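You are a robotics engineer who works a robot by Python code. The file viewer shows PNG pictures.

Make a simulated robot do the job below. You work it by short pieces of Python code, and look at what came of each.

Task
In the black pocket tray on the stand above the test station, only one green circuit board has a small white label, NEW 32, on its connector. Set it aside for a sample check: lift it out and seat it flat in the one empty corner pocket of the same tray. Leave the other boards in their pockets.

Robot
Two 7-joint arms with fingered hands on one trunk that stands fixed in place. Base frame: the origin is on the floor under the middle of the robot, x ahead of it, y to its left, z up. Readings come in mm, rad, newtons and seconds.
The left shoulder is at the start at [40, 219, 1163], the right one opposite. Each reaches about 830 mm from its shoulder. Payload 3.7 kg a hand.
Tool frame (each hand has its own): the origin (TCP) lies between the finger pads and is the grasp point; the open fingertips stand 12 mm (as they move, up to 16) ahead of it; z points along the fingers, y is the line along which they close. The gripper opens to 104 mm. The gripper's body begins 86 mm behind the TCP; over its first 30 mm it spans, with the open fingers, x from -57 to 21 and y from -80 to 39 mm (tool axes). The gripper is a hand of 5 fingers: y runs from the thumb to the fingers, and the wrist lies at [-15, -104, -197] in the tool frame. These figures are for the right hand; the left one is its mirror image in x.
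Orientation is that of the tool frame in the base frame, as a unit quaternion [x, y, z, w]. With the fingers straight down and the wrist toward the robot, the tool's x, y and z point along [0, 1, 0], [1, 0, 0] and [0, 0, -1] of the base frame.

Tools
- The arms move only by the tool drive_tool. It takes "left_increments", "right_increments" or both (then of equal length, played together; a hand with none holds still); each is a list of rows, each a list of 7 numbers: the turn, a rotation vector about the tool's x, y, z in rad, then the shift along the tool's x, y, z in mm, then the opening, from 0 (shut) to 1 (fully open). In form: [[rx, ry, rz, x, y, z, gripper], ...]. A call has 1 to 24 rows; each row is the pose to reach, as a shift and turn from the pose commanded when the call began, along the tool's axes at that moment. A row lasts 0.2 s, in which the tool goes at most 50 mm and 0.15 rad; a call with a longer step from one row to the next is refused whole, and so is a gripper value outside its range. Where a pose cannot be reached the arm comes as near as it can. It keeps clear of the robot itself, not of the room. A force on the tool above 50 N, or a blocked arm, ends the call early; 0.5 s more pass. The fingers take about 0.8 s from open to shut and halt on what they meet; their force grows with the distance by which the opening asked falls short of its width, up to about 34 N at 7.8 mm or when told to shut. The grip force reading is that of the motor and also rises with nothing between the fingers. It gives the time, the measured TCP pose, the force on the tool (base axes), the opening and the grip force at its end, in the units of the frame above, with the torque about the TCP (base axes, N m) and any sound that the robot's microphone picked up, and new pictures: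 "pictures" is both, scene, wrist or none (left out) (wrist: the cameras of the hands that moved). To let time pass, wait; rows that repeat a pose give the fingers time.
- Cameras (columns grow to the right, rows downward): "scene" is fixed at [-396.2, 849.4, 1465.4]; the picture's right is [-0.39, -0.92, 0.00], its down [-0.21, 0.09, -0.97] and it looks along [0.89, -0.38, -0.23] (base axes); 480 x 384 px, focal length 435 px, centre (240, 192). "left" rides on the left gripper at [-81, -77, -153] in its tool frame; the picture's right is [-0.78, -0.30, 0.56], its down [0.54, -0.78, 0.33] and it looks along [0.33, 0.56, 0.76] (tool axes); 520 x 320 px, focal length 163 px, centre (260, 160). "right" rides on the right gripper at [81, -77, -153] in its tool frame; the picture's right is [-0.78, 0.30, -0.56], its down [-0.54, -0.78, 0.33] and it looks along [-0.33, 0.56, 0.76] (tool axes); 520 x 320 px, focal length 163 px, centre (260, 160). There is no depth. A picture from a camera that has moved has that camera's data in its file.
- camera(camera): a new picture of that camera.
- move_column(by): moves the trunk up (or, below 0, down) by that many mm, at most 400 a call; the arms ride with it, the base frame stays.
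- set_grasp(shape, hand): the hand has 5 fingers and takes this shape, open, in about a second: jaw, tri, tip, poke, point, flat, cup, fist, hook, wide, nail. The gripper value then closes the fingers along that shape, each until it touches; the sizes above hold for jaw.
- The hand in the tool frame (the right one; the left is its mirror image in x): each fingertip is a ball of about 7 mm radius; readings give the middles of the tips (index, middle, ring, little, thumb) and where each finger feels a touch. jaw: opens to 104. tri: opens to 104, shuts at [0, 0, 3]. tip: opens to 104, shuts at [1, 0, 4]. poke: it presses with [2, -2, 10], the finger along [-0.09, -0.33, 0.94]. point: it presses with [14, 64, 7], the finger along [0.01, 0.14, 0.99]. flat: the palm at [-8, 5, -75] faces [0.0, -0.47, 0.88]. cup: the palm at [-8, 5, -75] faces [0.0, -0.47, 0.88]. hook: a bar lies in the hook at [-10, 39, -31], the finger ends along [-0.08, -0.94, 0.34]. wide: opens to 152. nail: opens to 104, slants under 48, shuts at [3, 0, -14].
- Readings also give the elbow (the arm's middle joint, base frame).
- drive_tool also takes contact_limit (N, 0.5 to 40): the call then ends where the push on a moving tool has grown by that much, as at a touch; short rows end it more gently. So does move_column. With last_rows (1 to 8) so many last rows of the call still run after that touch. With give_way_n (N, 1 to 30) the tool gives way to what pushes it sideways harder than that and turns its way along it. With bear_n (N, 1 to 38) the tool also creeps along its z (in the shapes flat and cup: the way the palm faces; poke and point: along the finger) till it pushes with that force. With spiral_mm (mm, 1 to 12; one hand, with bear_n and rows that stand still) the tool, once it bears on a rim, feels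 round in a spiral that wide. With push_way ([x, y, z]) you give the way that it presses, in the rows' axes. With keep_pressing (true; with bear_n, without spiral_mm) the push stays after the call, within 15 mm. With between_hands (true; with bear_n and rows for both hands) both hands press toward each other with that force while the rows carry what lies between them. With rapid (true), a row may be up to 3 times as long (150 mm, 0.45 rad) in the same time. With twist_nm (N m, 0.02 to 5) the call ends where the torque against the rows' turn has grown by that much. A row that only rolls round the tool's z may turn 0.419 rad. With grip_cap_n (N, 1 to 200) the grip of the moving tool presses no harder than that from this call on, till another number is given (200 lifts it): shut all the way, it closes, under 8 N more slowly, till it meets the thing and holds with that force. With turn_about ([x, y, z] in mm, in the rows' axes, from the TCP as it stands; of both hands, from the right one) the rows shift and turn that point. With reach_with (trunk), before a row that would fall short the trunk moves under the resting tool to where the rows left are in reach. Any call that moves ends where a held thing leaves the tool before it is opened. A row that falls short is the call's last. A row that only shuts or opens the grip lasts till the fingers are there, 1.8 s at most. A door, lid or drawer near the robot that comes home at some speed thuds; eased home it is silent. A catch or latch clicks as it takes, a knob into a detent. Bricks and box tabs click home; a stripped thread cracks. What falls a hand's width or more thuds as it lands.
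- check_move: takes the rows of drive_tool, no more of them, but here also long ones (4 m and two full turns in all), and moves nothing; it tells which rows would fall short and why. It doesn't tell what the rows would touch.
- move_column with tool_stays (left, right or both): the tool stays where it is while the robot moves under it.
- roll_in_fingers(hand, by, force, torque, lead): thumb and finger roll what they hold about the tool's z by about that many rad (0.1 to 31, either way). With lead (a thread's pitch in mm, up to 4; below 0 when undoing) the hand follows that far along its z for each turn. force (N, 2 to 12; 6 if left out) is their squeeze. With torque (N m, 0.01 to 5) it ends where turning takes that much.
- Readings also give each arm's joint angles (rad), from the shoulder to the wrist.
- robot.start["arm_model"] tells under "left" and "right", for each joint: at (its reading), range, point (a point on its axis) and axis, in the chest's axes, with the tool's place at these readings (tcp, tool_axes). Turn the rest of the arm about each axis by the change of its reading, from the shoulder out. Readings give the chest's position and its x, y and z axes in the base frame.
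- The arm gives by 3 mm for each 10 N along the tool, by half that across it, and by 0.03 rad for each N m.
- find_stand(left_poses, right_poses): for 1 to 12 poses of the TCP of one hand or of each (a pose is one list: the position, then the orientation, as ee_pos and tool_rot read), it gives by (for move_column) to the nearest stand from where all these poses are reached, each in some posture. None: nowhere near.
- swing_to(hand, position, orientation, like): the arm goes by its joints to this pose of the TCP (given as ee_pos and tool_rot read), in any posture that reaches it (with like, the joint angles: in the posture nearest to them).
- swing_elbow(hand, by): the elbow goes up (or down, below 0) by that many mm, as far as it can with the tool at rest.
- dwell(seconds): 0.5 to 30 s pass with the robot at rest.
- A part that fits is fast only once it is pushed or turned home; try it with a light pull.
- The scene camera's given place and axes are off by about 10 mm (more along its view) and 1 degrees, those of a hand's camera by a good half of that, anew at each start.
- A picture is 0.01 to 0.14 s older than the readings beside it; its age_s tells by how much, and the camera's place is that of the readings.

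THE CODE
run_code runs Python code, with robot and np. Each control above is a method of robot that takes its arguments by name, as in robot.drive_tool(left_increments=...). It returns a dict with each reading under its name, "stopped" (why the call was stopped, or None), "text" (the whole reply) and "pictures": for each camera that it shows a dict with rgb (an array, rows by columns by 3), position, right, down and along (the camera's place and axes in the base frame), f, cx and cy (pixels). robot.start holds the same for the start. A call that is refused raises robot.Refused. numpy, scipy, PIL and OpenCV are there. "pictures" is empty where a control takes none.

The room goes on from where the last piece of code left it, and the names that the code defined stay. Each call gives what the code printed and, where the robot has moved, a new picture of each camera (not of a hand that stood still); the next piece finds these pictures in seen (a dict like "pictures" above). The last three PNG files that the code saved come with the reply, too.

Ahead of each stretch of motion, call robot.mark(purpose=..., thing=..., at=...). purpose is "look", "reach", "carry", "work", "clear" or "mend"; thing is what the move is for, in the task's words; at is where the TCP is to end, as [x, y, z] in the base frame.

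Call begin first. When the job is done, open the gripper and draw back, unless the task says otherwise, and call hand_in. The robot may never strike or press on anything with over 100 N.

Request:
begin()

```text
The code runs in /workdir/runs/start0.
time: 0.0
left_ee_pos: [294.4, 447.0, 1317.8]
left_tool_rot: [0.707, 0.707, 0.0, 0.001]
left_force: [0.7, 0.0, 0.2]
left_torque: [0.01, 0.01, 0.04]
left_opening: 103.5
left_gripper_force: 0.1
left_shape: jaw
left_fingertips: [[-5.4, 57.5, 3.3], [11.2, 58.2, 4.0], [27.8, 60.3, 0.2], [42.4, 57.0, -18.8], [0.2, -58.8, 2.1]]
left_joint angles: [0.469, 2.049, 0.354, 1.602, 2.049, -1.695, 0.188]
left_elbow: [-13.3, 496.2, 1309.4]
right_ee_pos: [359.7, 22.1, 1286.2]
right_tool_rot: [0.707, 0.707, 0.0, 0.0]
right_force: [0.7, -0.9, -0.1]
right_torque: [0.03, -0.01, -0.01]
right_opening: 103.6
right_gripper_force: 0.1
right_shape: jaw
right_fingertips: [[6.7, 57.5, 3.1], [-11.3, 59.4, 3.8], [-27.7, 58.6, -0.4], [-43.4, 57.1, -19.5], [0.0, -58.9, 2.2]]
right_joint angles: [2.552, 0.255, -1.571, 1.637, -1.241, 1.632, -1.747]
right_elbow: [213.1, -281.0, 1420.5]
trunk travel left (down, up): [-400.0, 71.0]
chest position: [1.0, 2.3, 1162.8]
chest axes: [[1.0, -0.0002, -0.0003], [0.0002, 1.0, -0.002], [0.0003, 0.002, 1.0]]
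at 0 s; pictures: scene, right, left
```

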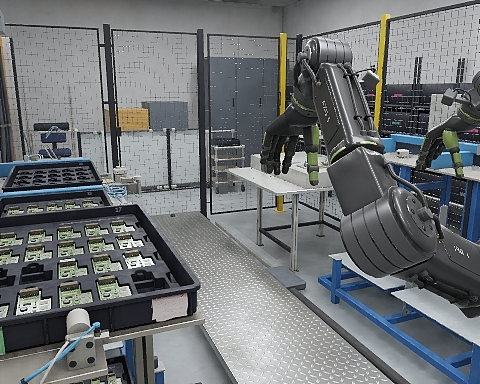

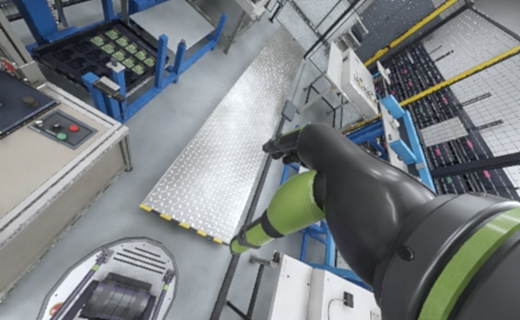

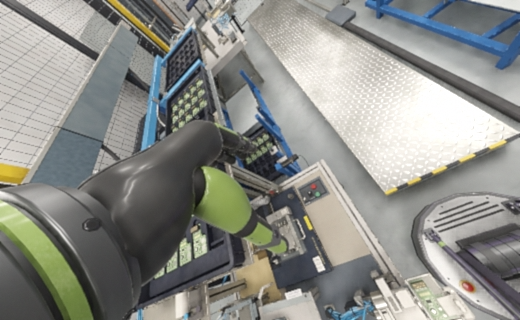

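```python
from PIL import Image
import cv2, os
print(robot.start.keys())
for k,p in robot.start['pictures'].items():
    print(k,{a:b for a,b in p.items() if a!='rgb'})
print(robot.start['arm_model'])
P=robot.start['pictures']
def save(p,name,box=None,s=3):
    im=Image.fromarray(p['rgb'])
    if box: im=im.crop(box)
    im=im.resize((im.width*s,im.height*s),Image.LANCZOS)
    im.save(name)
save(P['scene'],'a.png',(0,150,240,384),5)
save(P['left'],'b.png',None,3)
print(os.getcwd())
```

```text
dict_keys(['stopped', 'text', 'time', 'left_ee_pos', 'left_tool_rot', 'left_force', 'left_torque', 'left_opening', 'left_gripper_force', 'left_shape', 'left_fingertips', 'left_joint angles', 'left_elbow', 'right_ee_pos', 'right_tool_rot', 'right_force', 'right_torque', 'right_opening', 'right_gripper_force', 'right_shape', 'right_fingertips', 'right_joint angles', 'right_elbow', 'trunk travel left (down, up)', 'chest position', 'chest axes', 'pictures', 'arm_model'])
scene {'position': array([-396.2,  849.4, 1465.4]), 'right': array([-0.3946, -0.9189,  0.    ]), 'down': array([-0.2127,  0.0913, -0.9728]), 'along': array([ 0.8939, -0.3838, -0.2315]), 'f': 434.6, 'cx': 240.0, 'cy': 192.0, 'age_s': 0.08}
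right {'position': array([ 283.5,  103.8, 1438.2]), 'right': array([ 0.2955, -0.7766,  0.5564]), 'down': array([-0.7777, -0.5338, -0.3321]), 'along': array([ 0.5549, -0.3345, -0.7617]), 'f': 163.0, 'cx': 260.0, 'cy': 160.0, 'age_s': 0.084}
left {'position': array([ 219.3,  367.1, 1470.2]), 'right': array([-0.2957, -0.777 , -0.5557]), 'down': array([-0.7767,  0.5342, -0.3336]), 'along': array([ 0.5561,  0.333 , -0.7615]), 'f': 163.0, 'cx': 260.0, 'cy': 160.0, 'age_s': 0.111}
{'left': {'at': [0.46862, 2.04971, 0.3543, 1.60151, 2.04937, -1.69506, 0.18884], 'range': [[-1.15192, 2.96706], [-0.40143, 2.56563], [-2.56563, 2.56563], [0.03491, 2.51327], [-2.86234, 2.86234], [-2.00713, 2.00713], [-3.00197, 3.00197]], 'point': [[39.6, 148.3, 0.9], [39.6, 216.8, 1.0], [19.8, 301.2, 40.3], [-12.5, 494.9, 145.9], [49.7, 494.8, 218.8], [189.8, 457.3, 355.2], [222.9, 457.5, 311.3]], 'axis': [[0.0, -1.0, -0.002], [0.892, -0.0009, 0.452], [0.2083, -0.8867, -0.4128], [0.6856, 0.4333, -0.5849], [-0.7036, 0.1884, -0.6852], [-0.1499, -0.9819, -0.116], [-0.6021, -0.0024, 0.7984]], 'slides': [False, False, False, False, False, False, False], 'tcp': [294.3, 442.9, 158.0], 'tool_axes': [[0.0, 1.0, 0.003], [1.0, 0.0, 0.0003], [0.0003, 0.003, -1.0]]}, 'right': {'at': [2.55115, 0.25429, -1.57062, 1.6366, -1.24058, 1.63188, -1.74673], 'range': [[-1.15192, 2.96706], [-0.40143, 2.56563], [-2.56563, 2.56563], [0.03491, 2.51327], [-2.86234, 2.86234], [-2.00713, 2.00713], [-3.00197, 3.00197]], 'point': [[39.6, -152.9, 0.3], [39.6, -221.4, 0.2], [90.9, -245.5, 76.6], [213.2, -282.4, 259.3], [233.9, -194.2, 290.4], [254.7, 1.4, 321.8], [287.7, 1.5, 277.9]], 'axis': [[0.0, -1.0, -0.002], [0.8309, 0.0011, -0.5564], [0.5385, -0.2532, 0.8037], [-0.8309, -0.0012, 0.5564], [0.1041, 0.982, 0.1577], [-0.7864, 0.1784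, -0.5913], [0.6013, 0.0024, -0.799]], 'slides': [False, False, False, False, False, False, False], 'tcp': [359.0, 17.0, 124.6], 'tool_axes': [[0.0013, 1.0, 0.004], [1.0, -0.0013, -0.0006], [-0.0006, 0.004, -1.0]]}}
/workdir/runs/start0
at 0 s; pictures: a.png, b.png
```

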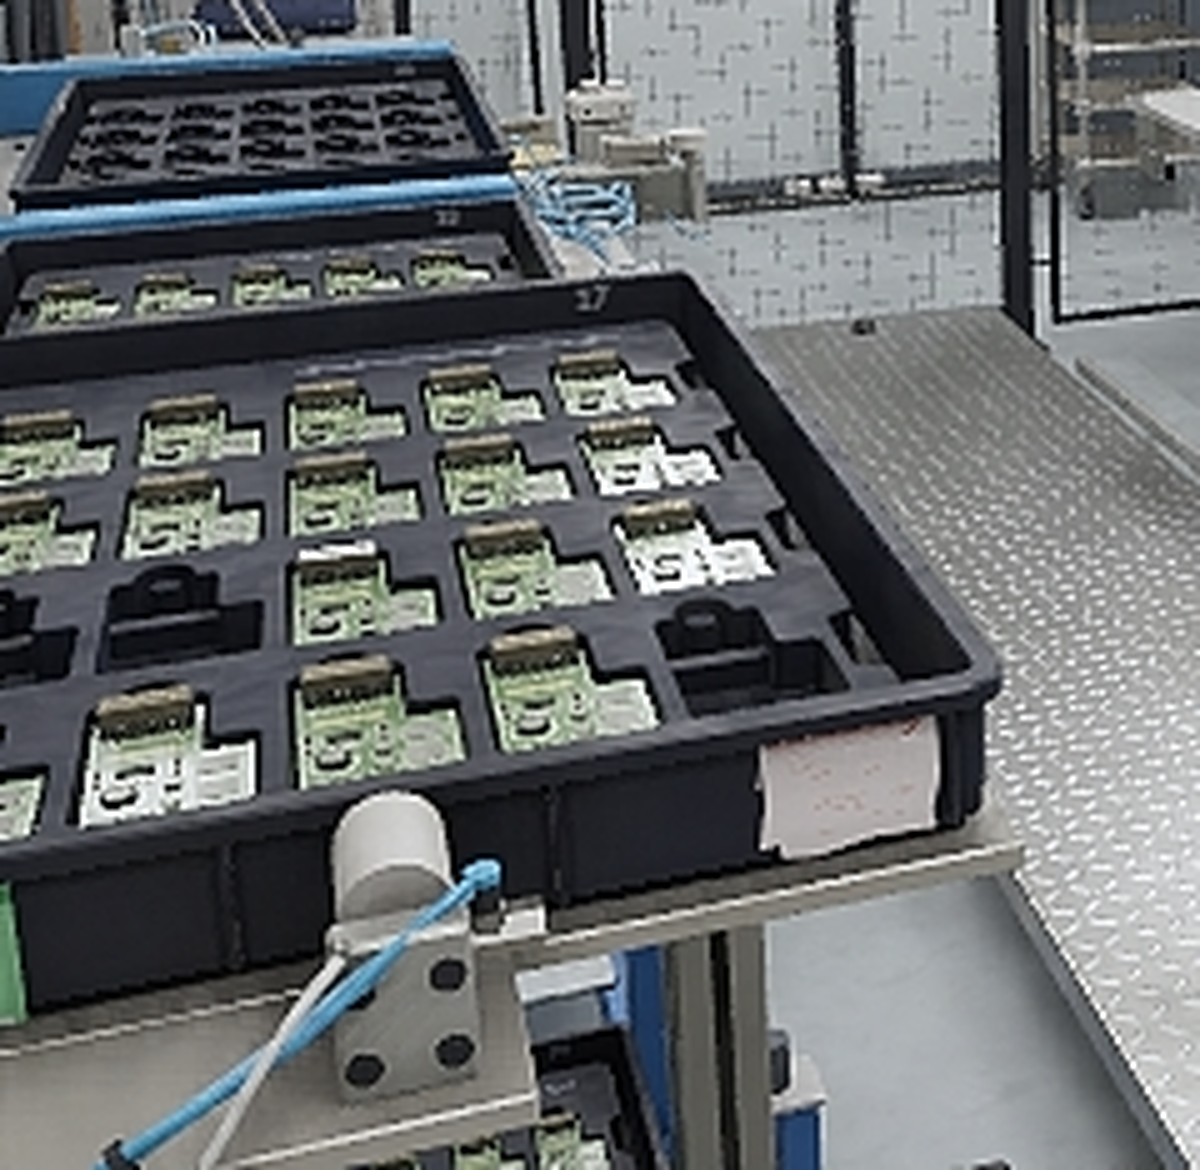

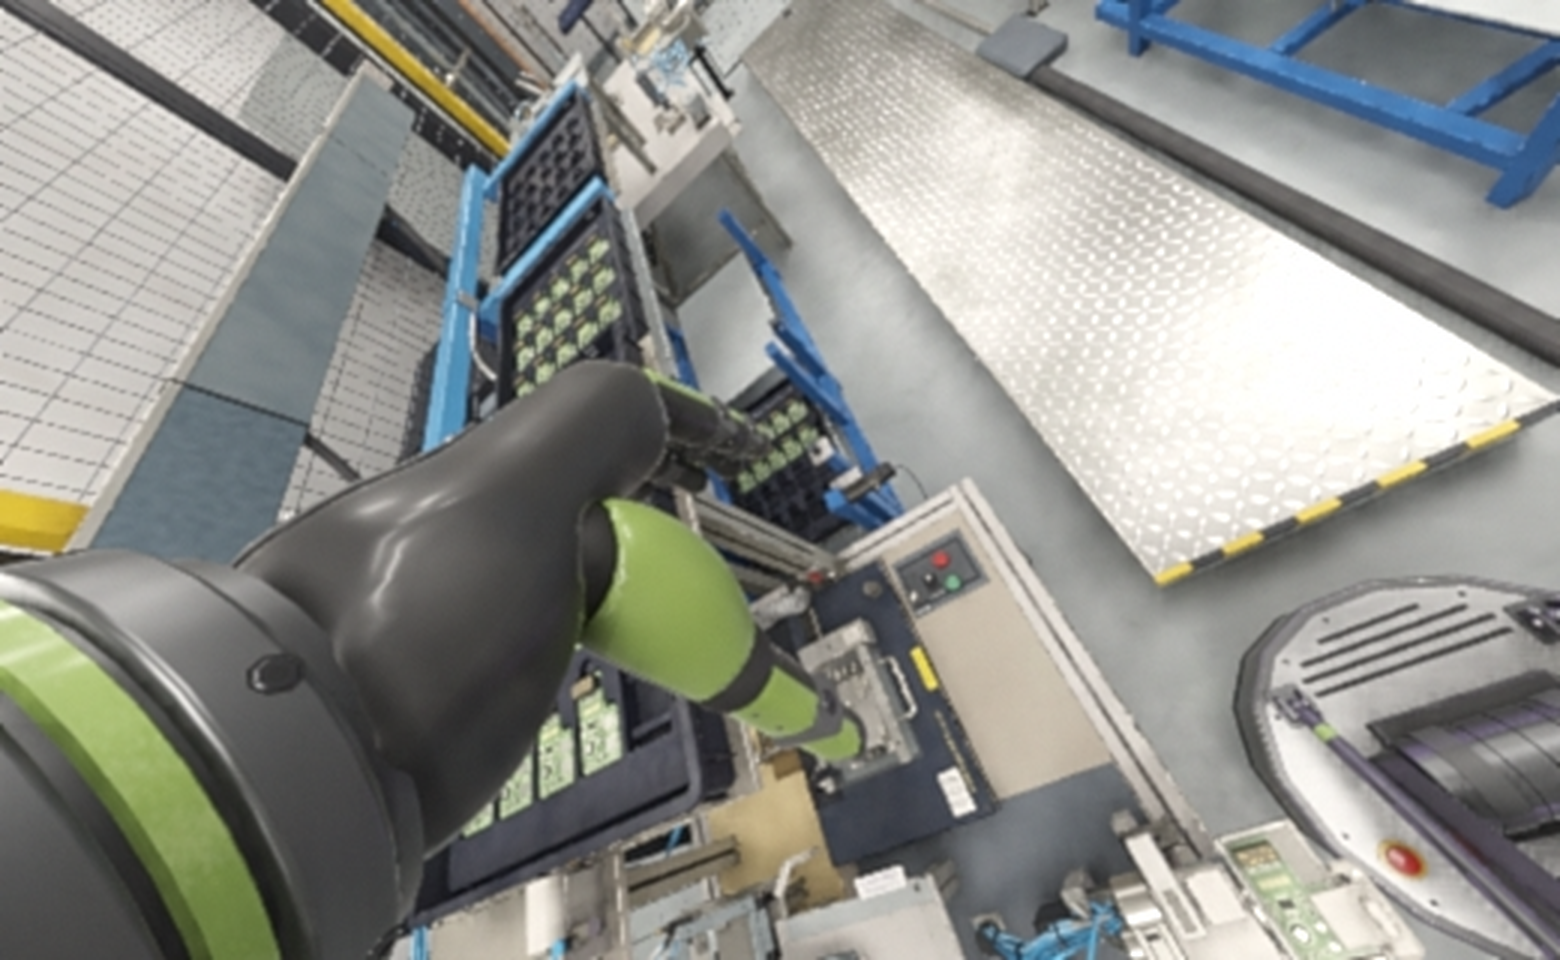

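```python
save(P['scene'],'a.png',(40,235,190,325),10)
save(P['left'],'b.png',(130,190,290,320),9)
def ray(p,u,v):
    d=p['along']+p['right']*(u-p['cx'])/p['f']+p['down']*(v-p['cy'])/p['f']
    return np.array(p['position'],float),d/np.linalg.norm(d)
def tri(*obs):
    A=np.zeros((3,3));b=np.zeros(3)
    for p,u,v in obs:
        o,d=ray(p,u,v);M=np.eye(3)-np.outer(d,d);A+=M;b+=M@o
    X=np.linalg.solve(A,b)
    res=[np.linalg.norm(np.cross(X-ray(*o)[0],ray(*o)[1])) for o in obs]
    return X.round(1),np.round(res,1)
def proj(p,X):
    d=np.array(X,float)-p['position'];z=d@p['along']
    return np.array([p['cx']+p['f']*(d@p['right'])/z,p['cy']+p['f']*(d@p['down'])/z])
def onz(p,u,v,z):
    o,d=ray(p,u,v);return o+d*(z-o[2])/d[2]
print(tri((P['scene'],198,283),(P['left'],232,266)))
print(tri((P['scene'],106,278),(P['left'],194,229)))
```

```text
(array([ 252.4,  652.5, 1152.7]), array([6.2, 6.2]))
(array([ 384.6,  787.7, 1133.8]), array([8.8, 8.8]))
at 0 s; pictures: a.png, b.png
```

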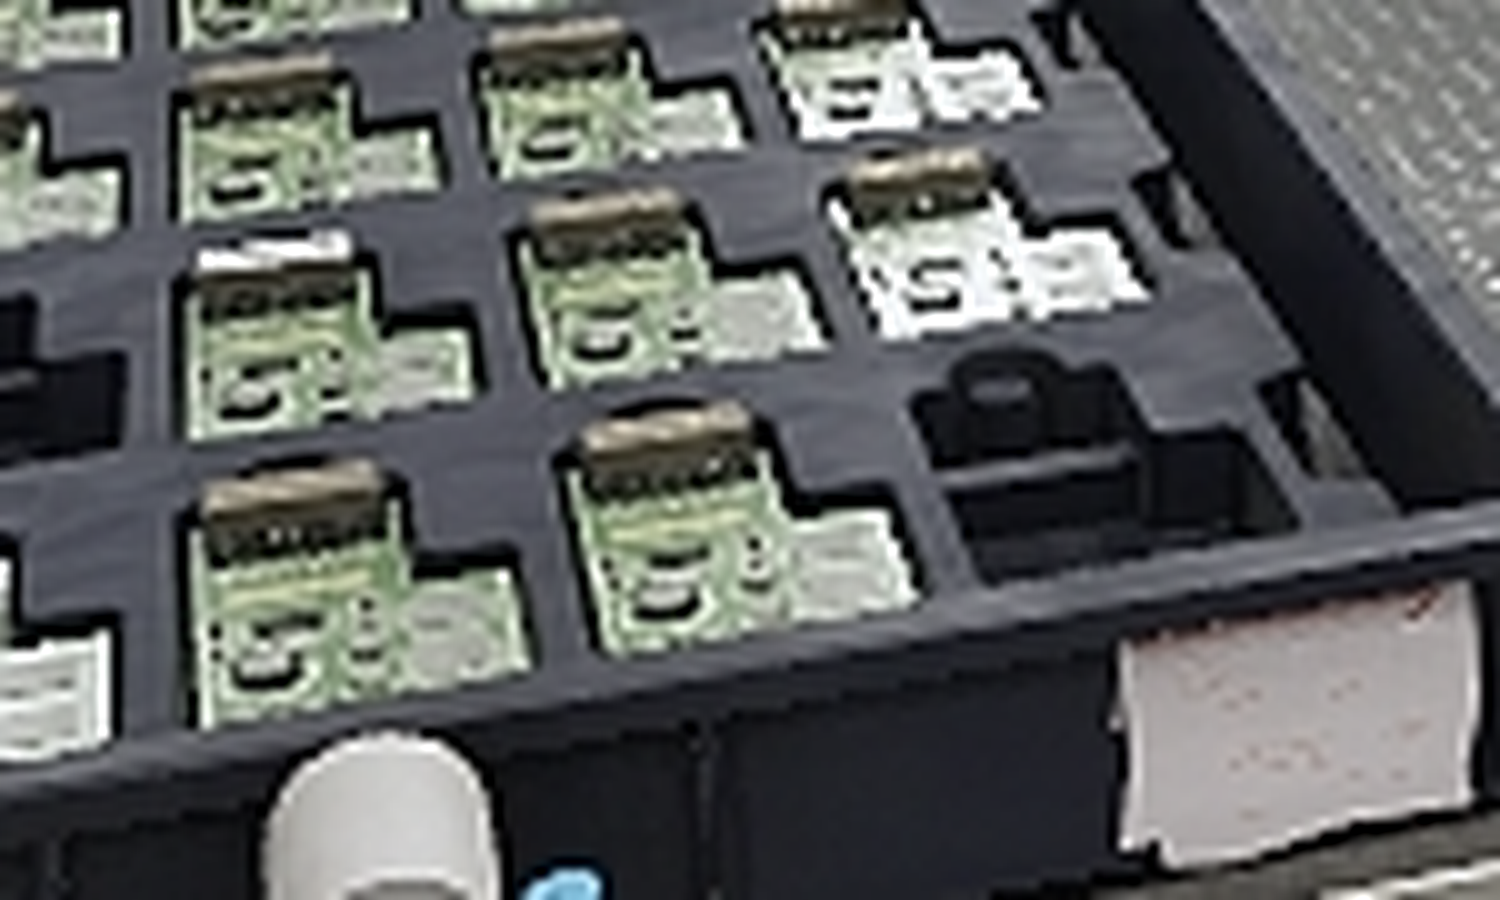

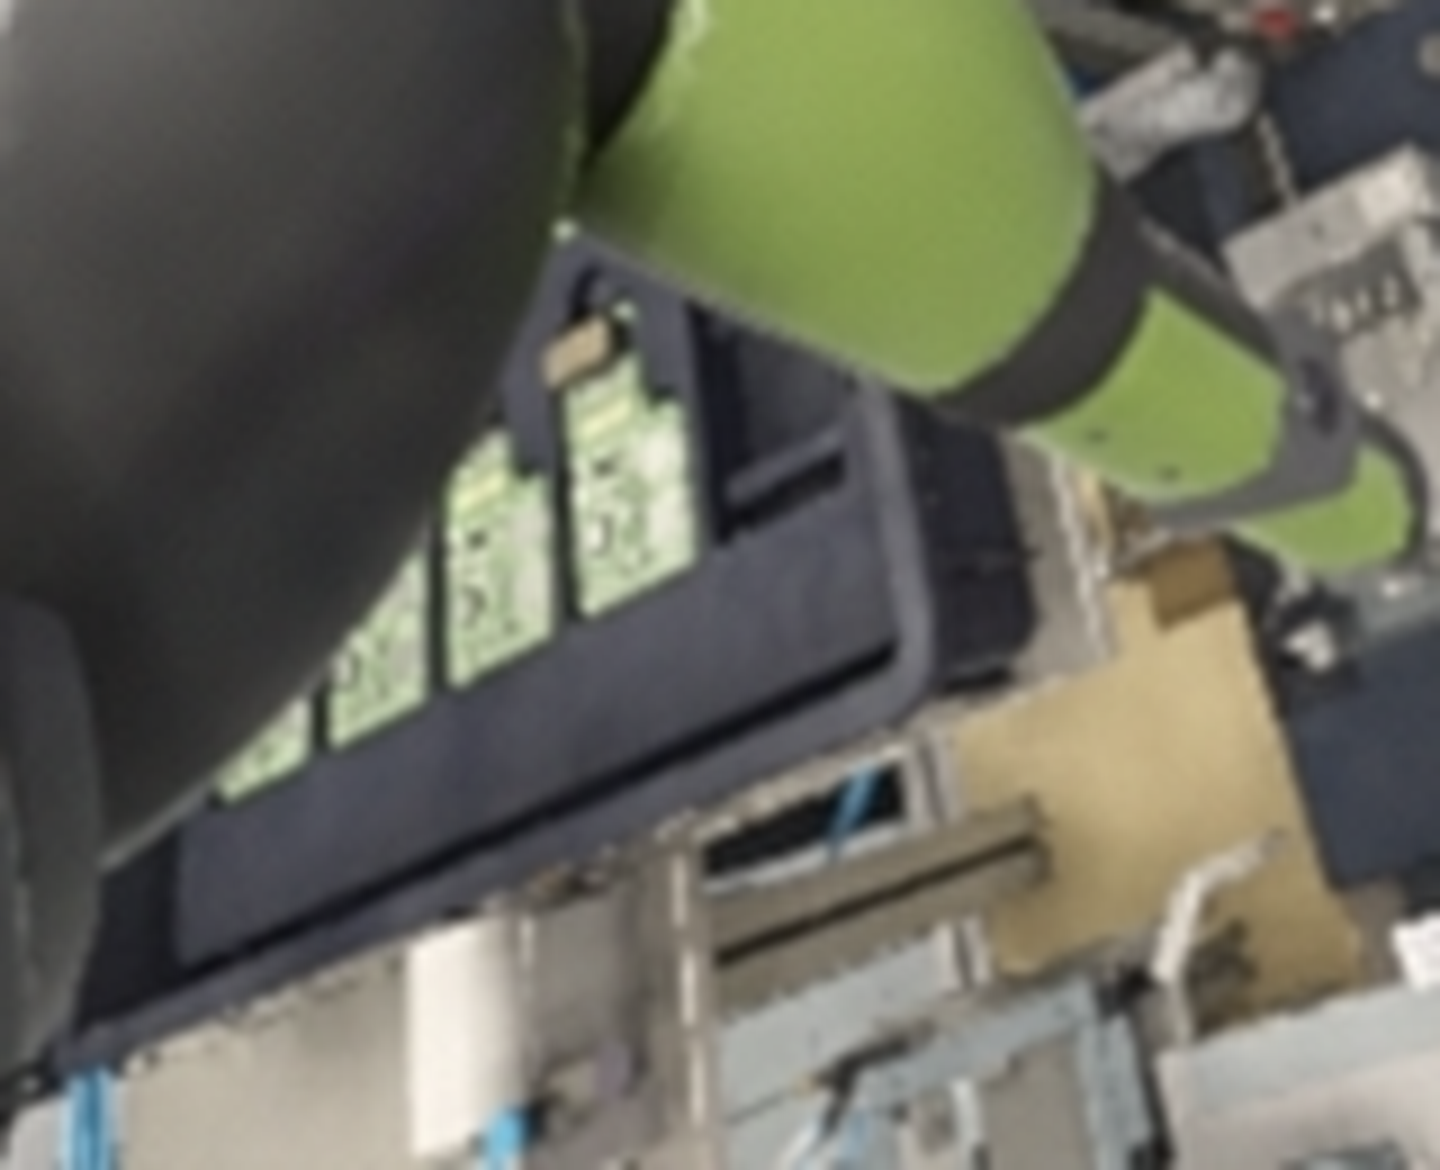

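```python
S=P['scene']
def sc(x,y): return (40+x/10-0.5+0.5,235+y/10)
for z in (1125,1135,1145):
    print(z)
    for n,(x,y) in dict(lab=(273,250),labL=(198,260),labR=(350,240),r2c2=(603,208),r2c1=(915,168),r1c2=(665,425),r1c2L=(583,435),r1c2R=(745,413),r1c3=(290,485),r3c3=(260,75),r3c2=(555,38),boss=(1003,388)).items():
        print(' ',n,onz(S,*sc(x,y),z).round(0))
for n,(u,v) in dict(c1=(198,283),c2=(137,206),nl=(0,322),fl=(0,219)).items(): print(n,onz(S,u,v,1153).round())
L=P['left']
def lc(x,y): return (130+x/9,190+y/9)
for n,(x,y) in dict(conn=(577,352),b2a=(590,615),b2b=(697,560),b3a=(452,688),b3b=(553,636),b4a=(335,747),b5a=(222,800),rim=(915,690),rim2=(60,1055),rim3=(880,390)).items():
    print(n,onz(L,*lc(x,y),1130).round(),onz(L,*lc(x,y),1153).round())
```

```text
1125
  lab [ 506.  846. 1125.]
  labL [ 507.  860. 1125.]
  labR [ 506.  831. 1125.]
  r2c2 [ 504.  781. 1125.]
  r2c1 [ 501.  717. 1125.]
  r1c2 [ 387.  782. 1125.]
  r1c2L [ 389.  797. 1125.]
  r1c2R [ 387.  768. 1125.]
  r1c3 [ 387.  847. 1125.]
  r3c3 [ 619.  844. 1125.]
  r3c2 [ 618.  780. 1125.]
  boss [ 379.  721. 1125.]
1135
  lab [ 480.  846. 1135.]
  labL [ 480.  859. 1135.]
  labR [ 479.  831. 1135.]
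  r2c2 [ 477.  783. 1135.]
  r2c1 [ 475.  721. 1135.]
  r1c2 [ 364.  784. 1135.]
  r1c2L [ 366.  798. 1135.]
  r1c2R [ 364.  770. 1135.]
  r1c3 [ 364.  847. 1135.]
  r3c3 [ 589.  844. 1135.]
  r3c2 [ 589.  782. 1135.]
  boss [ 356.  725. 1135.]
1145
  lab [ 453.  846. 1145.]
  labL [ 454.  859. 1145.]
  labR [ 453.  832. 1145.]
  r2c2 [ 451.  785. 1145.]
  r2c1 [ 448.  725. 1145.]
  r1c2 [ 341.  786. 1145.]
  r1c2L [ 343.  800. 1145.]
  r1c2R [ 341.  773. 1145.]
  r1c3 [ 341.  847. 1145.]
  r3c3 [ 559.  844. 1145.]
  r3c2 [ 559.  784. 1145.]
  boss [ 334.  729. 1145.]
c1 [ 241.  651. 1153.]
c2 [ 769.  656. 1153.]
nl [ 231.  940. 1153.]
fl [ 779.  988. 1153.]
conn [ 393.  805. 1130.] [ 381.  776. 1153.]
b2a [ 313.  808. 1130.] [ 307.  778. 1153.]
b2b [ 313.  758. 1130.] [ 307.  731. 1153.]
b3a [ 312.  878. 1130.] [ 306.  843. 1153.]
b3b [ 312.  826. 1130.] [ 306.  795. 1153.]
b4a [ 313.  943. 1130.] [ 306.  904. 1153.]
b5a [ 314. 1012. 1130.] [ 308.  969. 1153.]
rim [ 258.  682. 1130.] [ 255.  661. 1153.]
rim2 [ 261. 1110. 1130.] [ 258. 1060. 1153.]
rim3 [ 332.  676. 1130.] [ 324.  655. 1153.]
at 0 s; pictures: none, as the robot has not moved
```

```python
from scipy.spatial.transform import Rotation as Rot
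from scipy.optimize import least_squares
AM=robot.start['arm_model']['left']
q0=np.array(AM['at']);pts=np.array(AM['point']);axs=np.array(AM['axis']);axs/=np.linalg.norm(axs,axis=1)[:,None]
rng=np.array(AM['range'])
T0=np.array(AM['tcp']);R0=np.array(AM['tool_axes']).T
R0=Rot.from_matrix(R0).as_matrix()
def fk(q,allp=False):
    R=np.eye(3);t=np.zeros(3);ps=[]
    for i in range(7):
        ps.append(R@pts[i]+t)
        Ri=Rot.from_rotvec(axs[i]*(q[i]-q0[i])).as_matrix()
        t=R@(pts[i]-Ri@pts[i])+t;R=R@Ri
    if allp: return R@T0+t,R@R0,np.array(ps)
    return R@T0+t,R@R0
for e in (0.035,0.2,0.4,0.6,0.8):
    q=q0.copy();q[3]=e
    _,_,ps=fk(q,True);print(e,np.linalg.norm(ps[5]-ps[1]))
print(R0.T@(pts[5]-T0))
def Rtool(yaw,roll,pitch=0):
    # yaw: azimuth of tool y; roll about tool y; pitch about tool x
    B=np.array([[0,1,0],[1,0,0],[0,0,-1.]]).T
    return Rot.from_euler('z',yaw,degrees=True).as_matrix()@B@Rot.from_euler('x',-pitch,degrees=True).as_matrix()@Rot.from_euler('y',roll,degrees=True).as_matrix()
def quat(R): return Rot.from_matrix(R).as_quat().tolist()
print(Rtool(0,30,10).round(2))
for yaw,roll,pitch in [(0,0,0),(54,0,0),(54,0,20),(54,0,30),(0,30,0),(0,40,0),(0,45,0),(0,30,15),(0,35,15),(90,-30,0),(90,-30,15),(90,-20,25)]:
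    R=Rtool(yaw,roll,pitch);X=np.array([490,840,1145.])
    w=X+R@np.array([15,-104,-197.])
    r=robot.find_stand(left_poses=[list(X)+quat(R)])
    print(yaw,roll,pitch,round(np.linalg.norm(w-[40,219,1234])),r['text'])
```

```text
0.035 610.6877761662328
0.2 611.0249124750662
0.4 605.8719599890699
0.6 594.6753419904852
0.8 577.5475114394576
[  14.99157954 -104.44084205 -197.18725379]
[[-0.09  0.98  0.15]
 [ 0.87  0.    0.5 ]
 [ 0.49  0.17 -0.85]]
0 0 0 732 by: None
54 0 0 672 by: None
54 0 20 605 by: None
54 0 30 579 by: None
0 30 0 644 by: None
0 40 0 617 by: None
0 45 0 605 by: None
0 30 15 618 by: None
0 35 15 605 by: None
90 -30 0 622 by: None
90 -30 15 587 by: None
90 -20 25 583 by: None
at 0 s; pictures: scene
```

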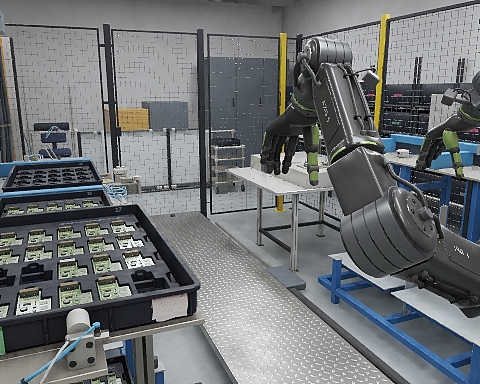

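```python
def cur(r):
    return np.array(r['left_ee_pos'],float),Rot.from_quat(r['left_tool_rot']).as_matrix()
p0,Rc0=cur(robot.start)
def row(pc,Rc,X,R,g):
    return list(Rot.from_matrix(Rc.T@R).as_rotvec())+list(Rc.T@(np.array(X,float)-pc))+[g]
for X,(yaw,roll,pitch) in [([490,840,1145],(54,0,30)),([490,840,1145],(54,0,45)),([490,840,1145],(0,45,15)),([450,800,1145],(54,0,20)),([380,720,1145],(54,0,0)),([380,720,1145],(0,0,0))]:
    R=Rtool(yaw,roll,pitch)
    print(X,yaw,roll,pitch)
    print(robot.check_move(left_increments=[row(p0,Rc0,X,R,1)])['text'])
    print(robot.find_stand(left_poses=[list(X)+quat(R)])['text'])
```

```text
[490, 840, 1145] 54 0 30
every row is in reach
left fingertips at the last pose, as now bent (base frame): [[525.0, 878.0, 1173.0], [513.0, 889.0, 1173.0], [498.0, 898.0, 1177.0], [479.0, 897.0, 1192.0], [461.0, 800.0, 1115.0]]
by: None
[490, 840, 1145] 54 0 45
every row is in reach
left fingertips at the last pose, as now bent (base frame): [[520.0, 871.0, 1186.0], [507.0, 882.0, 1186.0], [493.0, 891.0, 1189.0], [471.0, 887.0, 1200.0], [466.0, 807.0, 1103.0]]
by: 0.0
[490, 840, 1145] 0 45 15
every row is in reach
left fingertips at the last pose, as now bent (base frame): [[548.0, 838.0, 1155.0], [546.0, 851.0, 1167.0], [543.0, 860.0, 1181.0], [534.0, 857.0, 1204.0], [434.0, 841.0, 1130.0]]
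by: None
[450, 800, 1145] 54 0 20
every row is in reach
left fingertips at the last pose, as now bent (base frame): [[488.0, 841.0, 1164.0], [475.0, 852.0, 1163.0], [461.0, 862.0, 1167.0], [443.0, 863.0, 1184.0], [418.0, 756.0, 1125.0]]
by: 0.0
[380, 720, 1145] 54 0 0
every row is in reach
left fingertips at the last pose, as now bent (base frame): [[419.0, 763.0, 1144.0], [406.0, 774.0, 1143.0], [393.0, 785.0, 1147.0], [379.0, 791.0, 1166.0], [345.0, 672.0, 1145.0]]
by: 0.0
[380, 720, 1145] 0 0 0
every row is in reach
left fingertips at the last pose, as now bent (base frame): [[438.0, 714.0, 1144.0], [439.0, 731.0, 1143.0], [440.0, 748.0, 1147.0], [437.0, 763.0, 1166.0], [321.0, 720.0, 1145.0]]
by: None
at 0 s; pictures: scene
```

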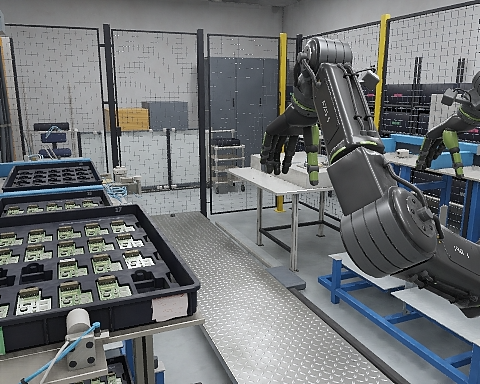

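```python
for X,(yaw,roll,pitch) in [([490,840,1145],(0,0,0)),([490,840,1145],(0,20,0)),([490,840,1145],(0,30,0)),([490,840,1145],(0,40,0)),([490,840,1145],(0,45,0)),([490,840,1145],(0,50,0)),([490,840,1145],(0,30,15)),([490,840,1145],(0,35,15)),([490,840,1145],(54,0,0)),([490,840,1145],(54,0,15)),([490,840,1145],(90,-30,0)),([490,840,1145],(90,-40,0)),([490,840,1145],(90,-30,10))]:
    R=Rtool(yaw,roll,pitch)
    w=X+R@np.array([15,-104,-197.])
    print(X,yaw,roll,pitch,round(np.linalg.norm(w-[40,219,1163])),round(np.linalg.norm(w-[40,219,1234])))
    print('   ',robot.check_move(left_increments=[row(p0,Rc0,X,R,1)])['text'].split('left fingertips')[0])
```

```text
[490, 840, 1145] 0 0 0 746 732
    left hand would fall short: row 1 (row 1: the arm is stretched; short by 177.0 mm and 0.0 rad; no clear posture reaches the last pose from here; with reach_with the robot looks for a place from which the rows are in reach)

[490, 840, 1145] 0 20 0 687 673
    left hand would fall short: row 1 (row 1: the arm is stretched; short by 115.0 mm and 0.087 rad; no clear posture reaches the last pose from here; with reach_with the robot looks for a place from which the rows are in reach)

[490, 840, 1145] 0 30 0 657 644
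    left hand would fall short: row 1 (row 1: the arm is stretched; short by 74.0 mm and 0.087 rad; no clear posture reaches the last pose from here; with reach_with the robot looks for a place from which the rows are in reach)

[490, 840, 1145] 0 40 0 629 617
    left hand would fall short: row 1 (row 1: the arm is stretched; short by 29.0 mm and 0.035 rad; no clear posture reaches the last pose from here; it does with the tool turned by [0.524, 0.0, 0.0] rad about the base axes; with reach_with the robot looks for a place from which the rows are in reach)

[490, 840, 1145] 0 45 0 616 605
    left hand would fall short: row 1 (row 1: the arm is stretched; short by 6.0 mm and 0.017 rad; the last pose is in reach with the trunk moved by 50.0 mm; with reach_with the robot looks for a place from which the rows are in reach)

[490, 840, 1145] 0 50 0 604 594
    every row is in reach

[490, 840, 1145] 0 30 15 628 618
    left hand would fall short: row 1 (row 1: the arm is stretched; short by 25.0 mm and 0.035 rad; no clear posture reaches the last pose from here; it does with the tool turned by [0.506, 0.0, 0.14] rad about the base axes; with reach_with the robot looks for a place from which the rows are in reach)

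[490, 840, 1145] 0 35 15 615 605
    left hand would fall short: row 1 (row 1: the arm is stretched; short by 5.0 mm and 0.0 rad; the last pose is in reach with the trunk moved by 50.0 mm; with reach_with the robot looks for a place from which the rows are in reach)

[490, 840, 1145] 54 0 0 687 672
    left hand would fall short: row 1 (row 1: the arm is stretched; short by 104.0 mm and 0.209 rad; no clear posture reaches the last pose from here; with reach_with the robot looks for a place from which the rows are in reach)

[490, 840, 1145] 54 0 15 633 620
    left hand would fall short: row 1 (row 1: the arm is stretched; short by 30.0 mm and 0.052 rad; no clear posture reaches the last pose from here; it does with the tool turned by [0.419, -0.314, 0.0] rad about the base axes; with reach_with the robot looks for a place from which the rows are in reach)

[490, 840, 1145] 90 -30 0 635 622
    left hand would fall short: row 1 (row 1: the arm is stretched; short by 32.0 mm and 0.105 rad; no clear posture reaches the last pose from here; it does with the tool turned by [0.314, -0.367, 0.192] rad about the base axes; with reach_with the robot looks for a place from which the rows are in reach)

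[490, 840, 1145] 90 -40 0 616 606
    left hand would fall short: row 1 (row 1: the arm is stretched; short by 6.0 mm and 0.017 rad; the last pose is in reach with the trunk moved by 50.0 mm; with reach_with the robot looks for a place from which the rows are in reach)

[490, 840, 1145] 90 -30 10 609 598
    every row is in reach
at 0 s; pictures: scene
```

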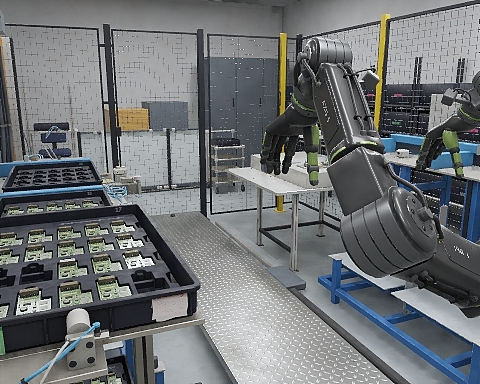

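```python
from PIL import ImageDraw
def tips(r,h='left'):
    p=np.array(r[h+'_ee_pos']);R=Rot.from_quat(r[h+'_tool_rot']).as_matrix()
    return p+np.array(r[h+'_fingertips'])@R.T
def draw(p,name,box,s,Xs=(),lines=()):
    im=Image.fromarray(p['rgb']).crop(box);im=im.resize((im.width*s,im.height*s),Image.BICUBIC);d=ImageDraw.Draw(im)
    f=lambda X:tuple((proj(p,X)-box[:2])*s)
    for X in Xs:
        u,v=f(X);d.ellipse((u-3,v-3,u+3,v+3),outline='red',fill='red')
    for Ln in lines: d.line([f(X) for X in Ln],fill='red',width=1)
    im.save(name)
draw(S,'a.png',(250,120,340,200),12,tips(robot.start))
draw(S,'b.png',(400,120,480,200),12,tips(robot.start,'right'))
draw(L,'c.png',(200,110,320,270),7,tips(robot.start))
print([proj(S,x).round(1) for x in tips(robot.start)],[proj(S,x).round(1) for x in tips(robot.start,'right')])
```

```text
[array([280.2, 166.9]), array([272.5, 167.8]), array([264.5, 166.3]), array([258.6, 157.4]), array([309.3, 177.4])] [array([413.6, 163.7]), array([418.5, 163.4]), array([423.8, 161.4]), array([429.7, 153.6]), array([454.6, 171.1])]
at 0 s; pictures: a.png, b.png, c.png
```

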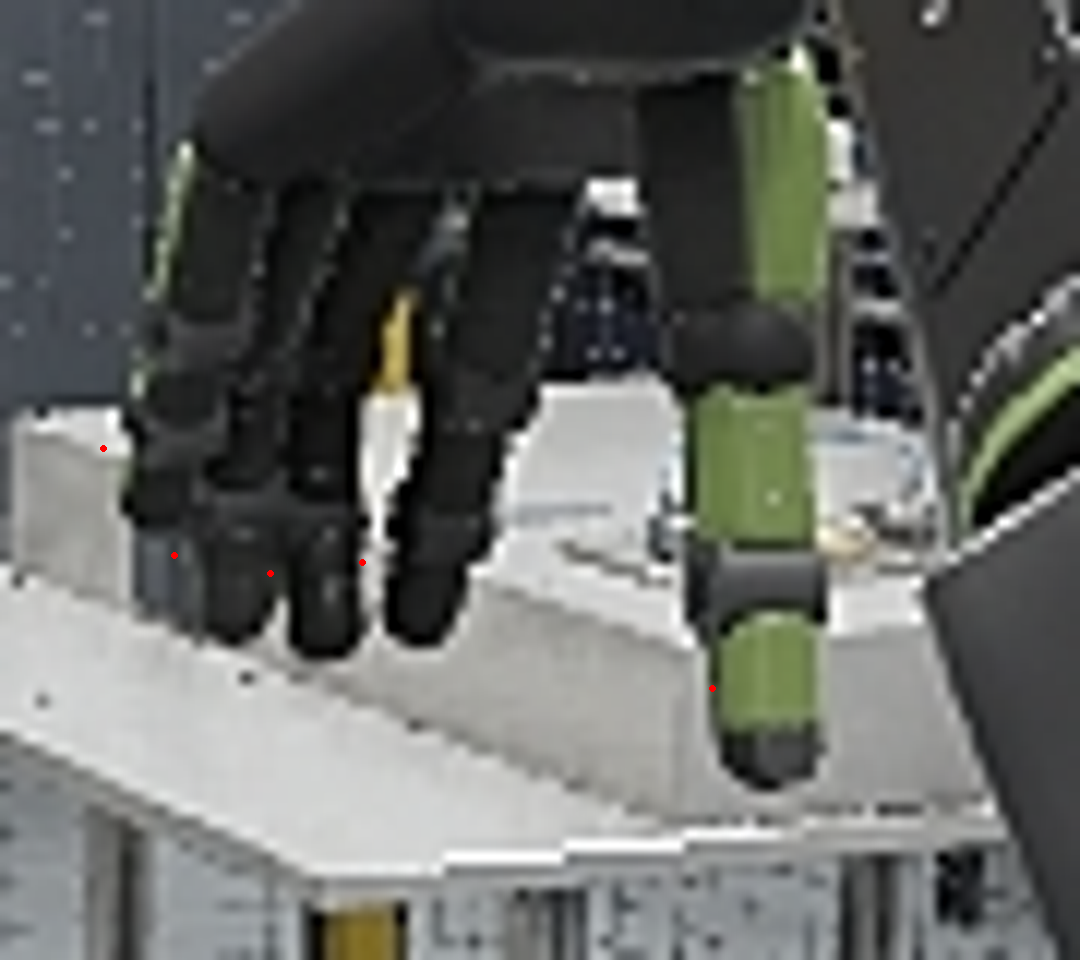

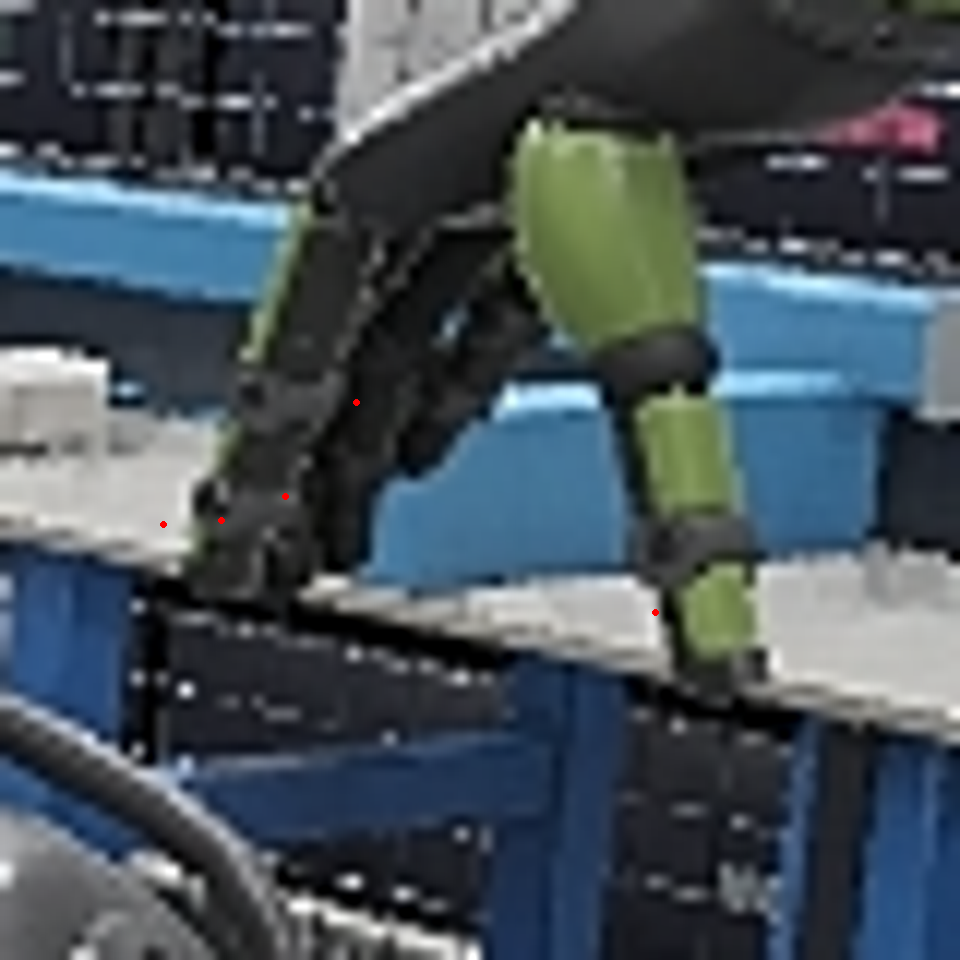

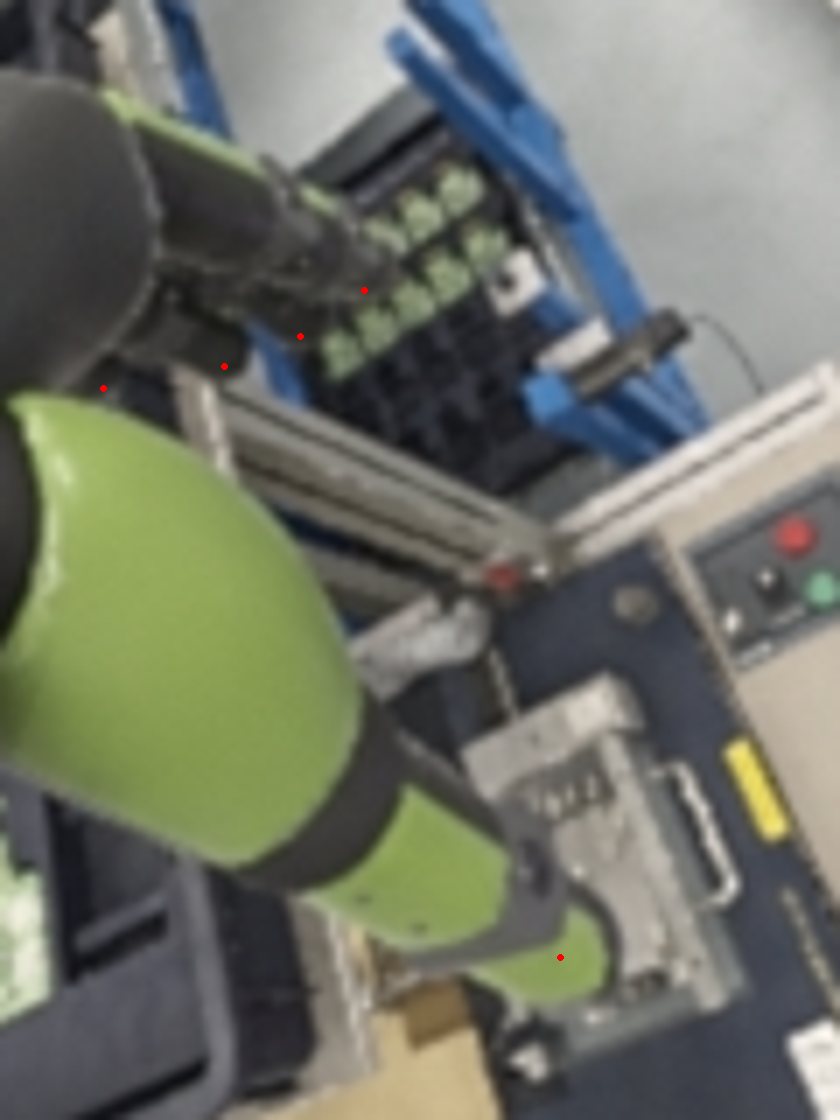

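```python
def adj(p,d):
    # d: rotvec (base) 3, shift 3
    R=Rot.from_rotvec(d[:3]).as_matrix();q=dict(p)
    q['position']=p['position']+d[3:6]
    for k in('right','down','along'): q[k]=R@p[k]
    return q
tl=tips(robot.start);tr=tips(robot.start,'right')
obsS=[(tl[0],(250+420/12,120+610/12)),(tl[1],(250+325/12,120+622/12)),(tl[2],(250+237/12,120+606/12)),(tl[4],(250+770/12,120+740/12)),(tr[4],(400+722/12,120+662/12)),(tr[0],(400+217/12,120+572/12))]
connS={(2,3):sc(273,252),(2,2):sc(603,208),(2,1):sc(915,168),(1,2):sc(665,425),(1,3):sc(290,485),(3,3):sc(260,75),(3,2):sc(555,38),(1,4):(145/5,150+700/5),(4,1):(587/5,150+361/5),(4,2):(457/5,150+374/5),(4,3):(323/5,150+388/5),(4,4):(182/5,150+403/5),(4,5):(38/5,150+419/5),(3,1):(617/5,150+425/5),(3,4):(170/5,150+480/5)}
def res(v):
    Sx=adj(S,v[:6]);Lx=adj(L,v[6:12]);x0,y0,z0,yaw,px,py,bx,by,bz,rx,ry,rz,rl=v[12:]
    Rz=Rot.from_euler('z',yaw).as_matrix();G=lambda i,j,o=(0,0,0):np.array([x0,y0,z0])+Rz@(np.array([(i-1)*px,(j-1)*py,0])+o)
    r=[]
    for X,uv in obsS: r+=list((proj(Sx,X)-uv)/0.7)
    for (i,j),uv in connS.items(): r+=list((proj(Sx,G(i,j))-uv)/0.5)
    r+=list((proj(Lx,G(1,2))-lc(577,352))/0.5)
    for j,xy in ((2,(588,617)),(3,(452,688)),(4,(335,747)),(5,(222,800))): r+=list((proj(Lx,G(1,j,(bx,by,bz)))-lc(*xy))/0.5)
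    r+=[(bz+10)/2,(by-18)/4]
    r+=list((proj(Lx,G(1,1,(rx,ry,rz)))-lc(908,690))/1)+list((proj(Sx,G(1,1,(rx,ry,rz)))-(197,283))/1.5)
    r+=list((proj(Sx,G(1,1,(rx+rl,ry,rz)))-(137,205.5))/1)
    r+=list((proj(Lx,tl[4])-(200+560/7,110+955/7))/2)
    r+=list(v[:3]/0.012)+list(v[3:6]/8)+list(v[6:9]/0.007)+list(v[9:12]/4)
    return np.array(r)
v0=np.r_[np.zeros(12),380,720,1145,0,113,63,-80,18,-10,-130,-65,15,530]
s=least_squares(res,v0,x_scale='jac');v=s.x
print(v.round(3),s.cost);print(np.sqrt(np.diag(np.linalg.inv(s.jac.T@s.jac))).round(3));print(s.fun.round(1))
S1=adj(S,v[:6])
```

```text
[-2.000000e-03 -1.100000e-02  8.000000e-03 -6.820000e-01  2.639000e+00
 -5.010000e-01 -9.000000e-03  1.000000e-03 -1.000000e-03  1.780000e-01
  2.614000e+00 -2.232000e+00  3.876280e+02  7.260640e+02  1.134062e+03
 -2.000000e-03  1.203380e+02  6.477900e+01 -7.528700e+01  1.766600e+01
 -9.204000e+00 -1.320950e+02 -6.835700e+01  1.974300e+01  5.739290e+02] 7.408880591232645
[2.0000e-03 5.0000e-03 4.0000e-03 5.1860e+00 2.4670e+00 3.6570e+00
 5.0000e-03 6.0000e-03 6.0000e-03 1.8000e+00 2.2100e+00 3.3350e+00
 3.3110e+00 2.0380e+00 2.3090e+00 4.0000e-03 2.0680e+00 5.5400e-01
 1.8190e+00 2.7690e+00 1.7090e+00 2.7610e+00 1.8160e+00 2.2070e+00
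 1.4017e+01]
[-0.1  0.4  0.4  0.2 -0.6  0.   0.2 -0.3 -0.5 -0.1  0.5  0.2 -0.3  0.3
 -0.   0.1  0.5 -0.5  0.1  0.4 -0.1  0.1 -0.6 -0.5 -0.2 -0.3 -0.1 -0.5
 -0.6 -0.6  0.  -0.1 -0.   0.2  0.3  0.4 -0.8  0.4  0.5  0.3  1.2  0.1
  0.1  0.  -1.1  0.6  0.4 -0.5  0.  -0.2  0.9  0.3  0.4 -0.1 -0.3 -0.1
 -0.2  0.6  0.5 -0.4 -0.2  0.1 -0.1 -0.9  0.7 -0.1  0.3 -0.1 -1.3  0.1
 -0.1  0.   0.7 -0.6]
at 0 s; pictures: none, as the robot has not moved
```

```python
def cambox(p,h=(15,15,15),c=(0,0,0)):
    o=p['position']+p['right']*c[0]+p['down']*c[1]+p['along']*c[2];Ls=[]
    A=[p['right']*h[0],p['down']*h[1],p['along']*h[2]]
    for k in range(3):
        a,b,cc=A[k],A[(k+1)%3],A[(k+2)%3]
        for s1 in(-1,1):
            for s2 in(-1,1): Ls.append([o+s1*b+s2*cc-a,o+s1*b+s2*cc+a])
    return Ls
draw(S1,'a.png',(290,30,400,130),10,[L['position']],cambox(L,(20,12,12),(0,0,-12)))
draw(S1,'b.png',(420,60,480,130),14,[P['right']['position']],cambox(P['right'],(20,12,12),(0,0,-12)))
```

```text
at 0 s; pictures: a.png, b.png
```

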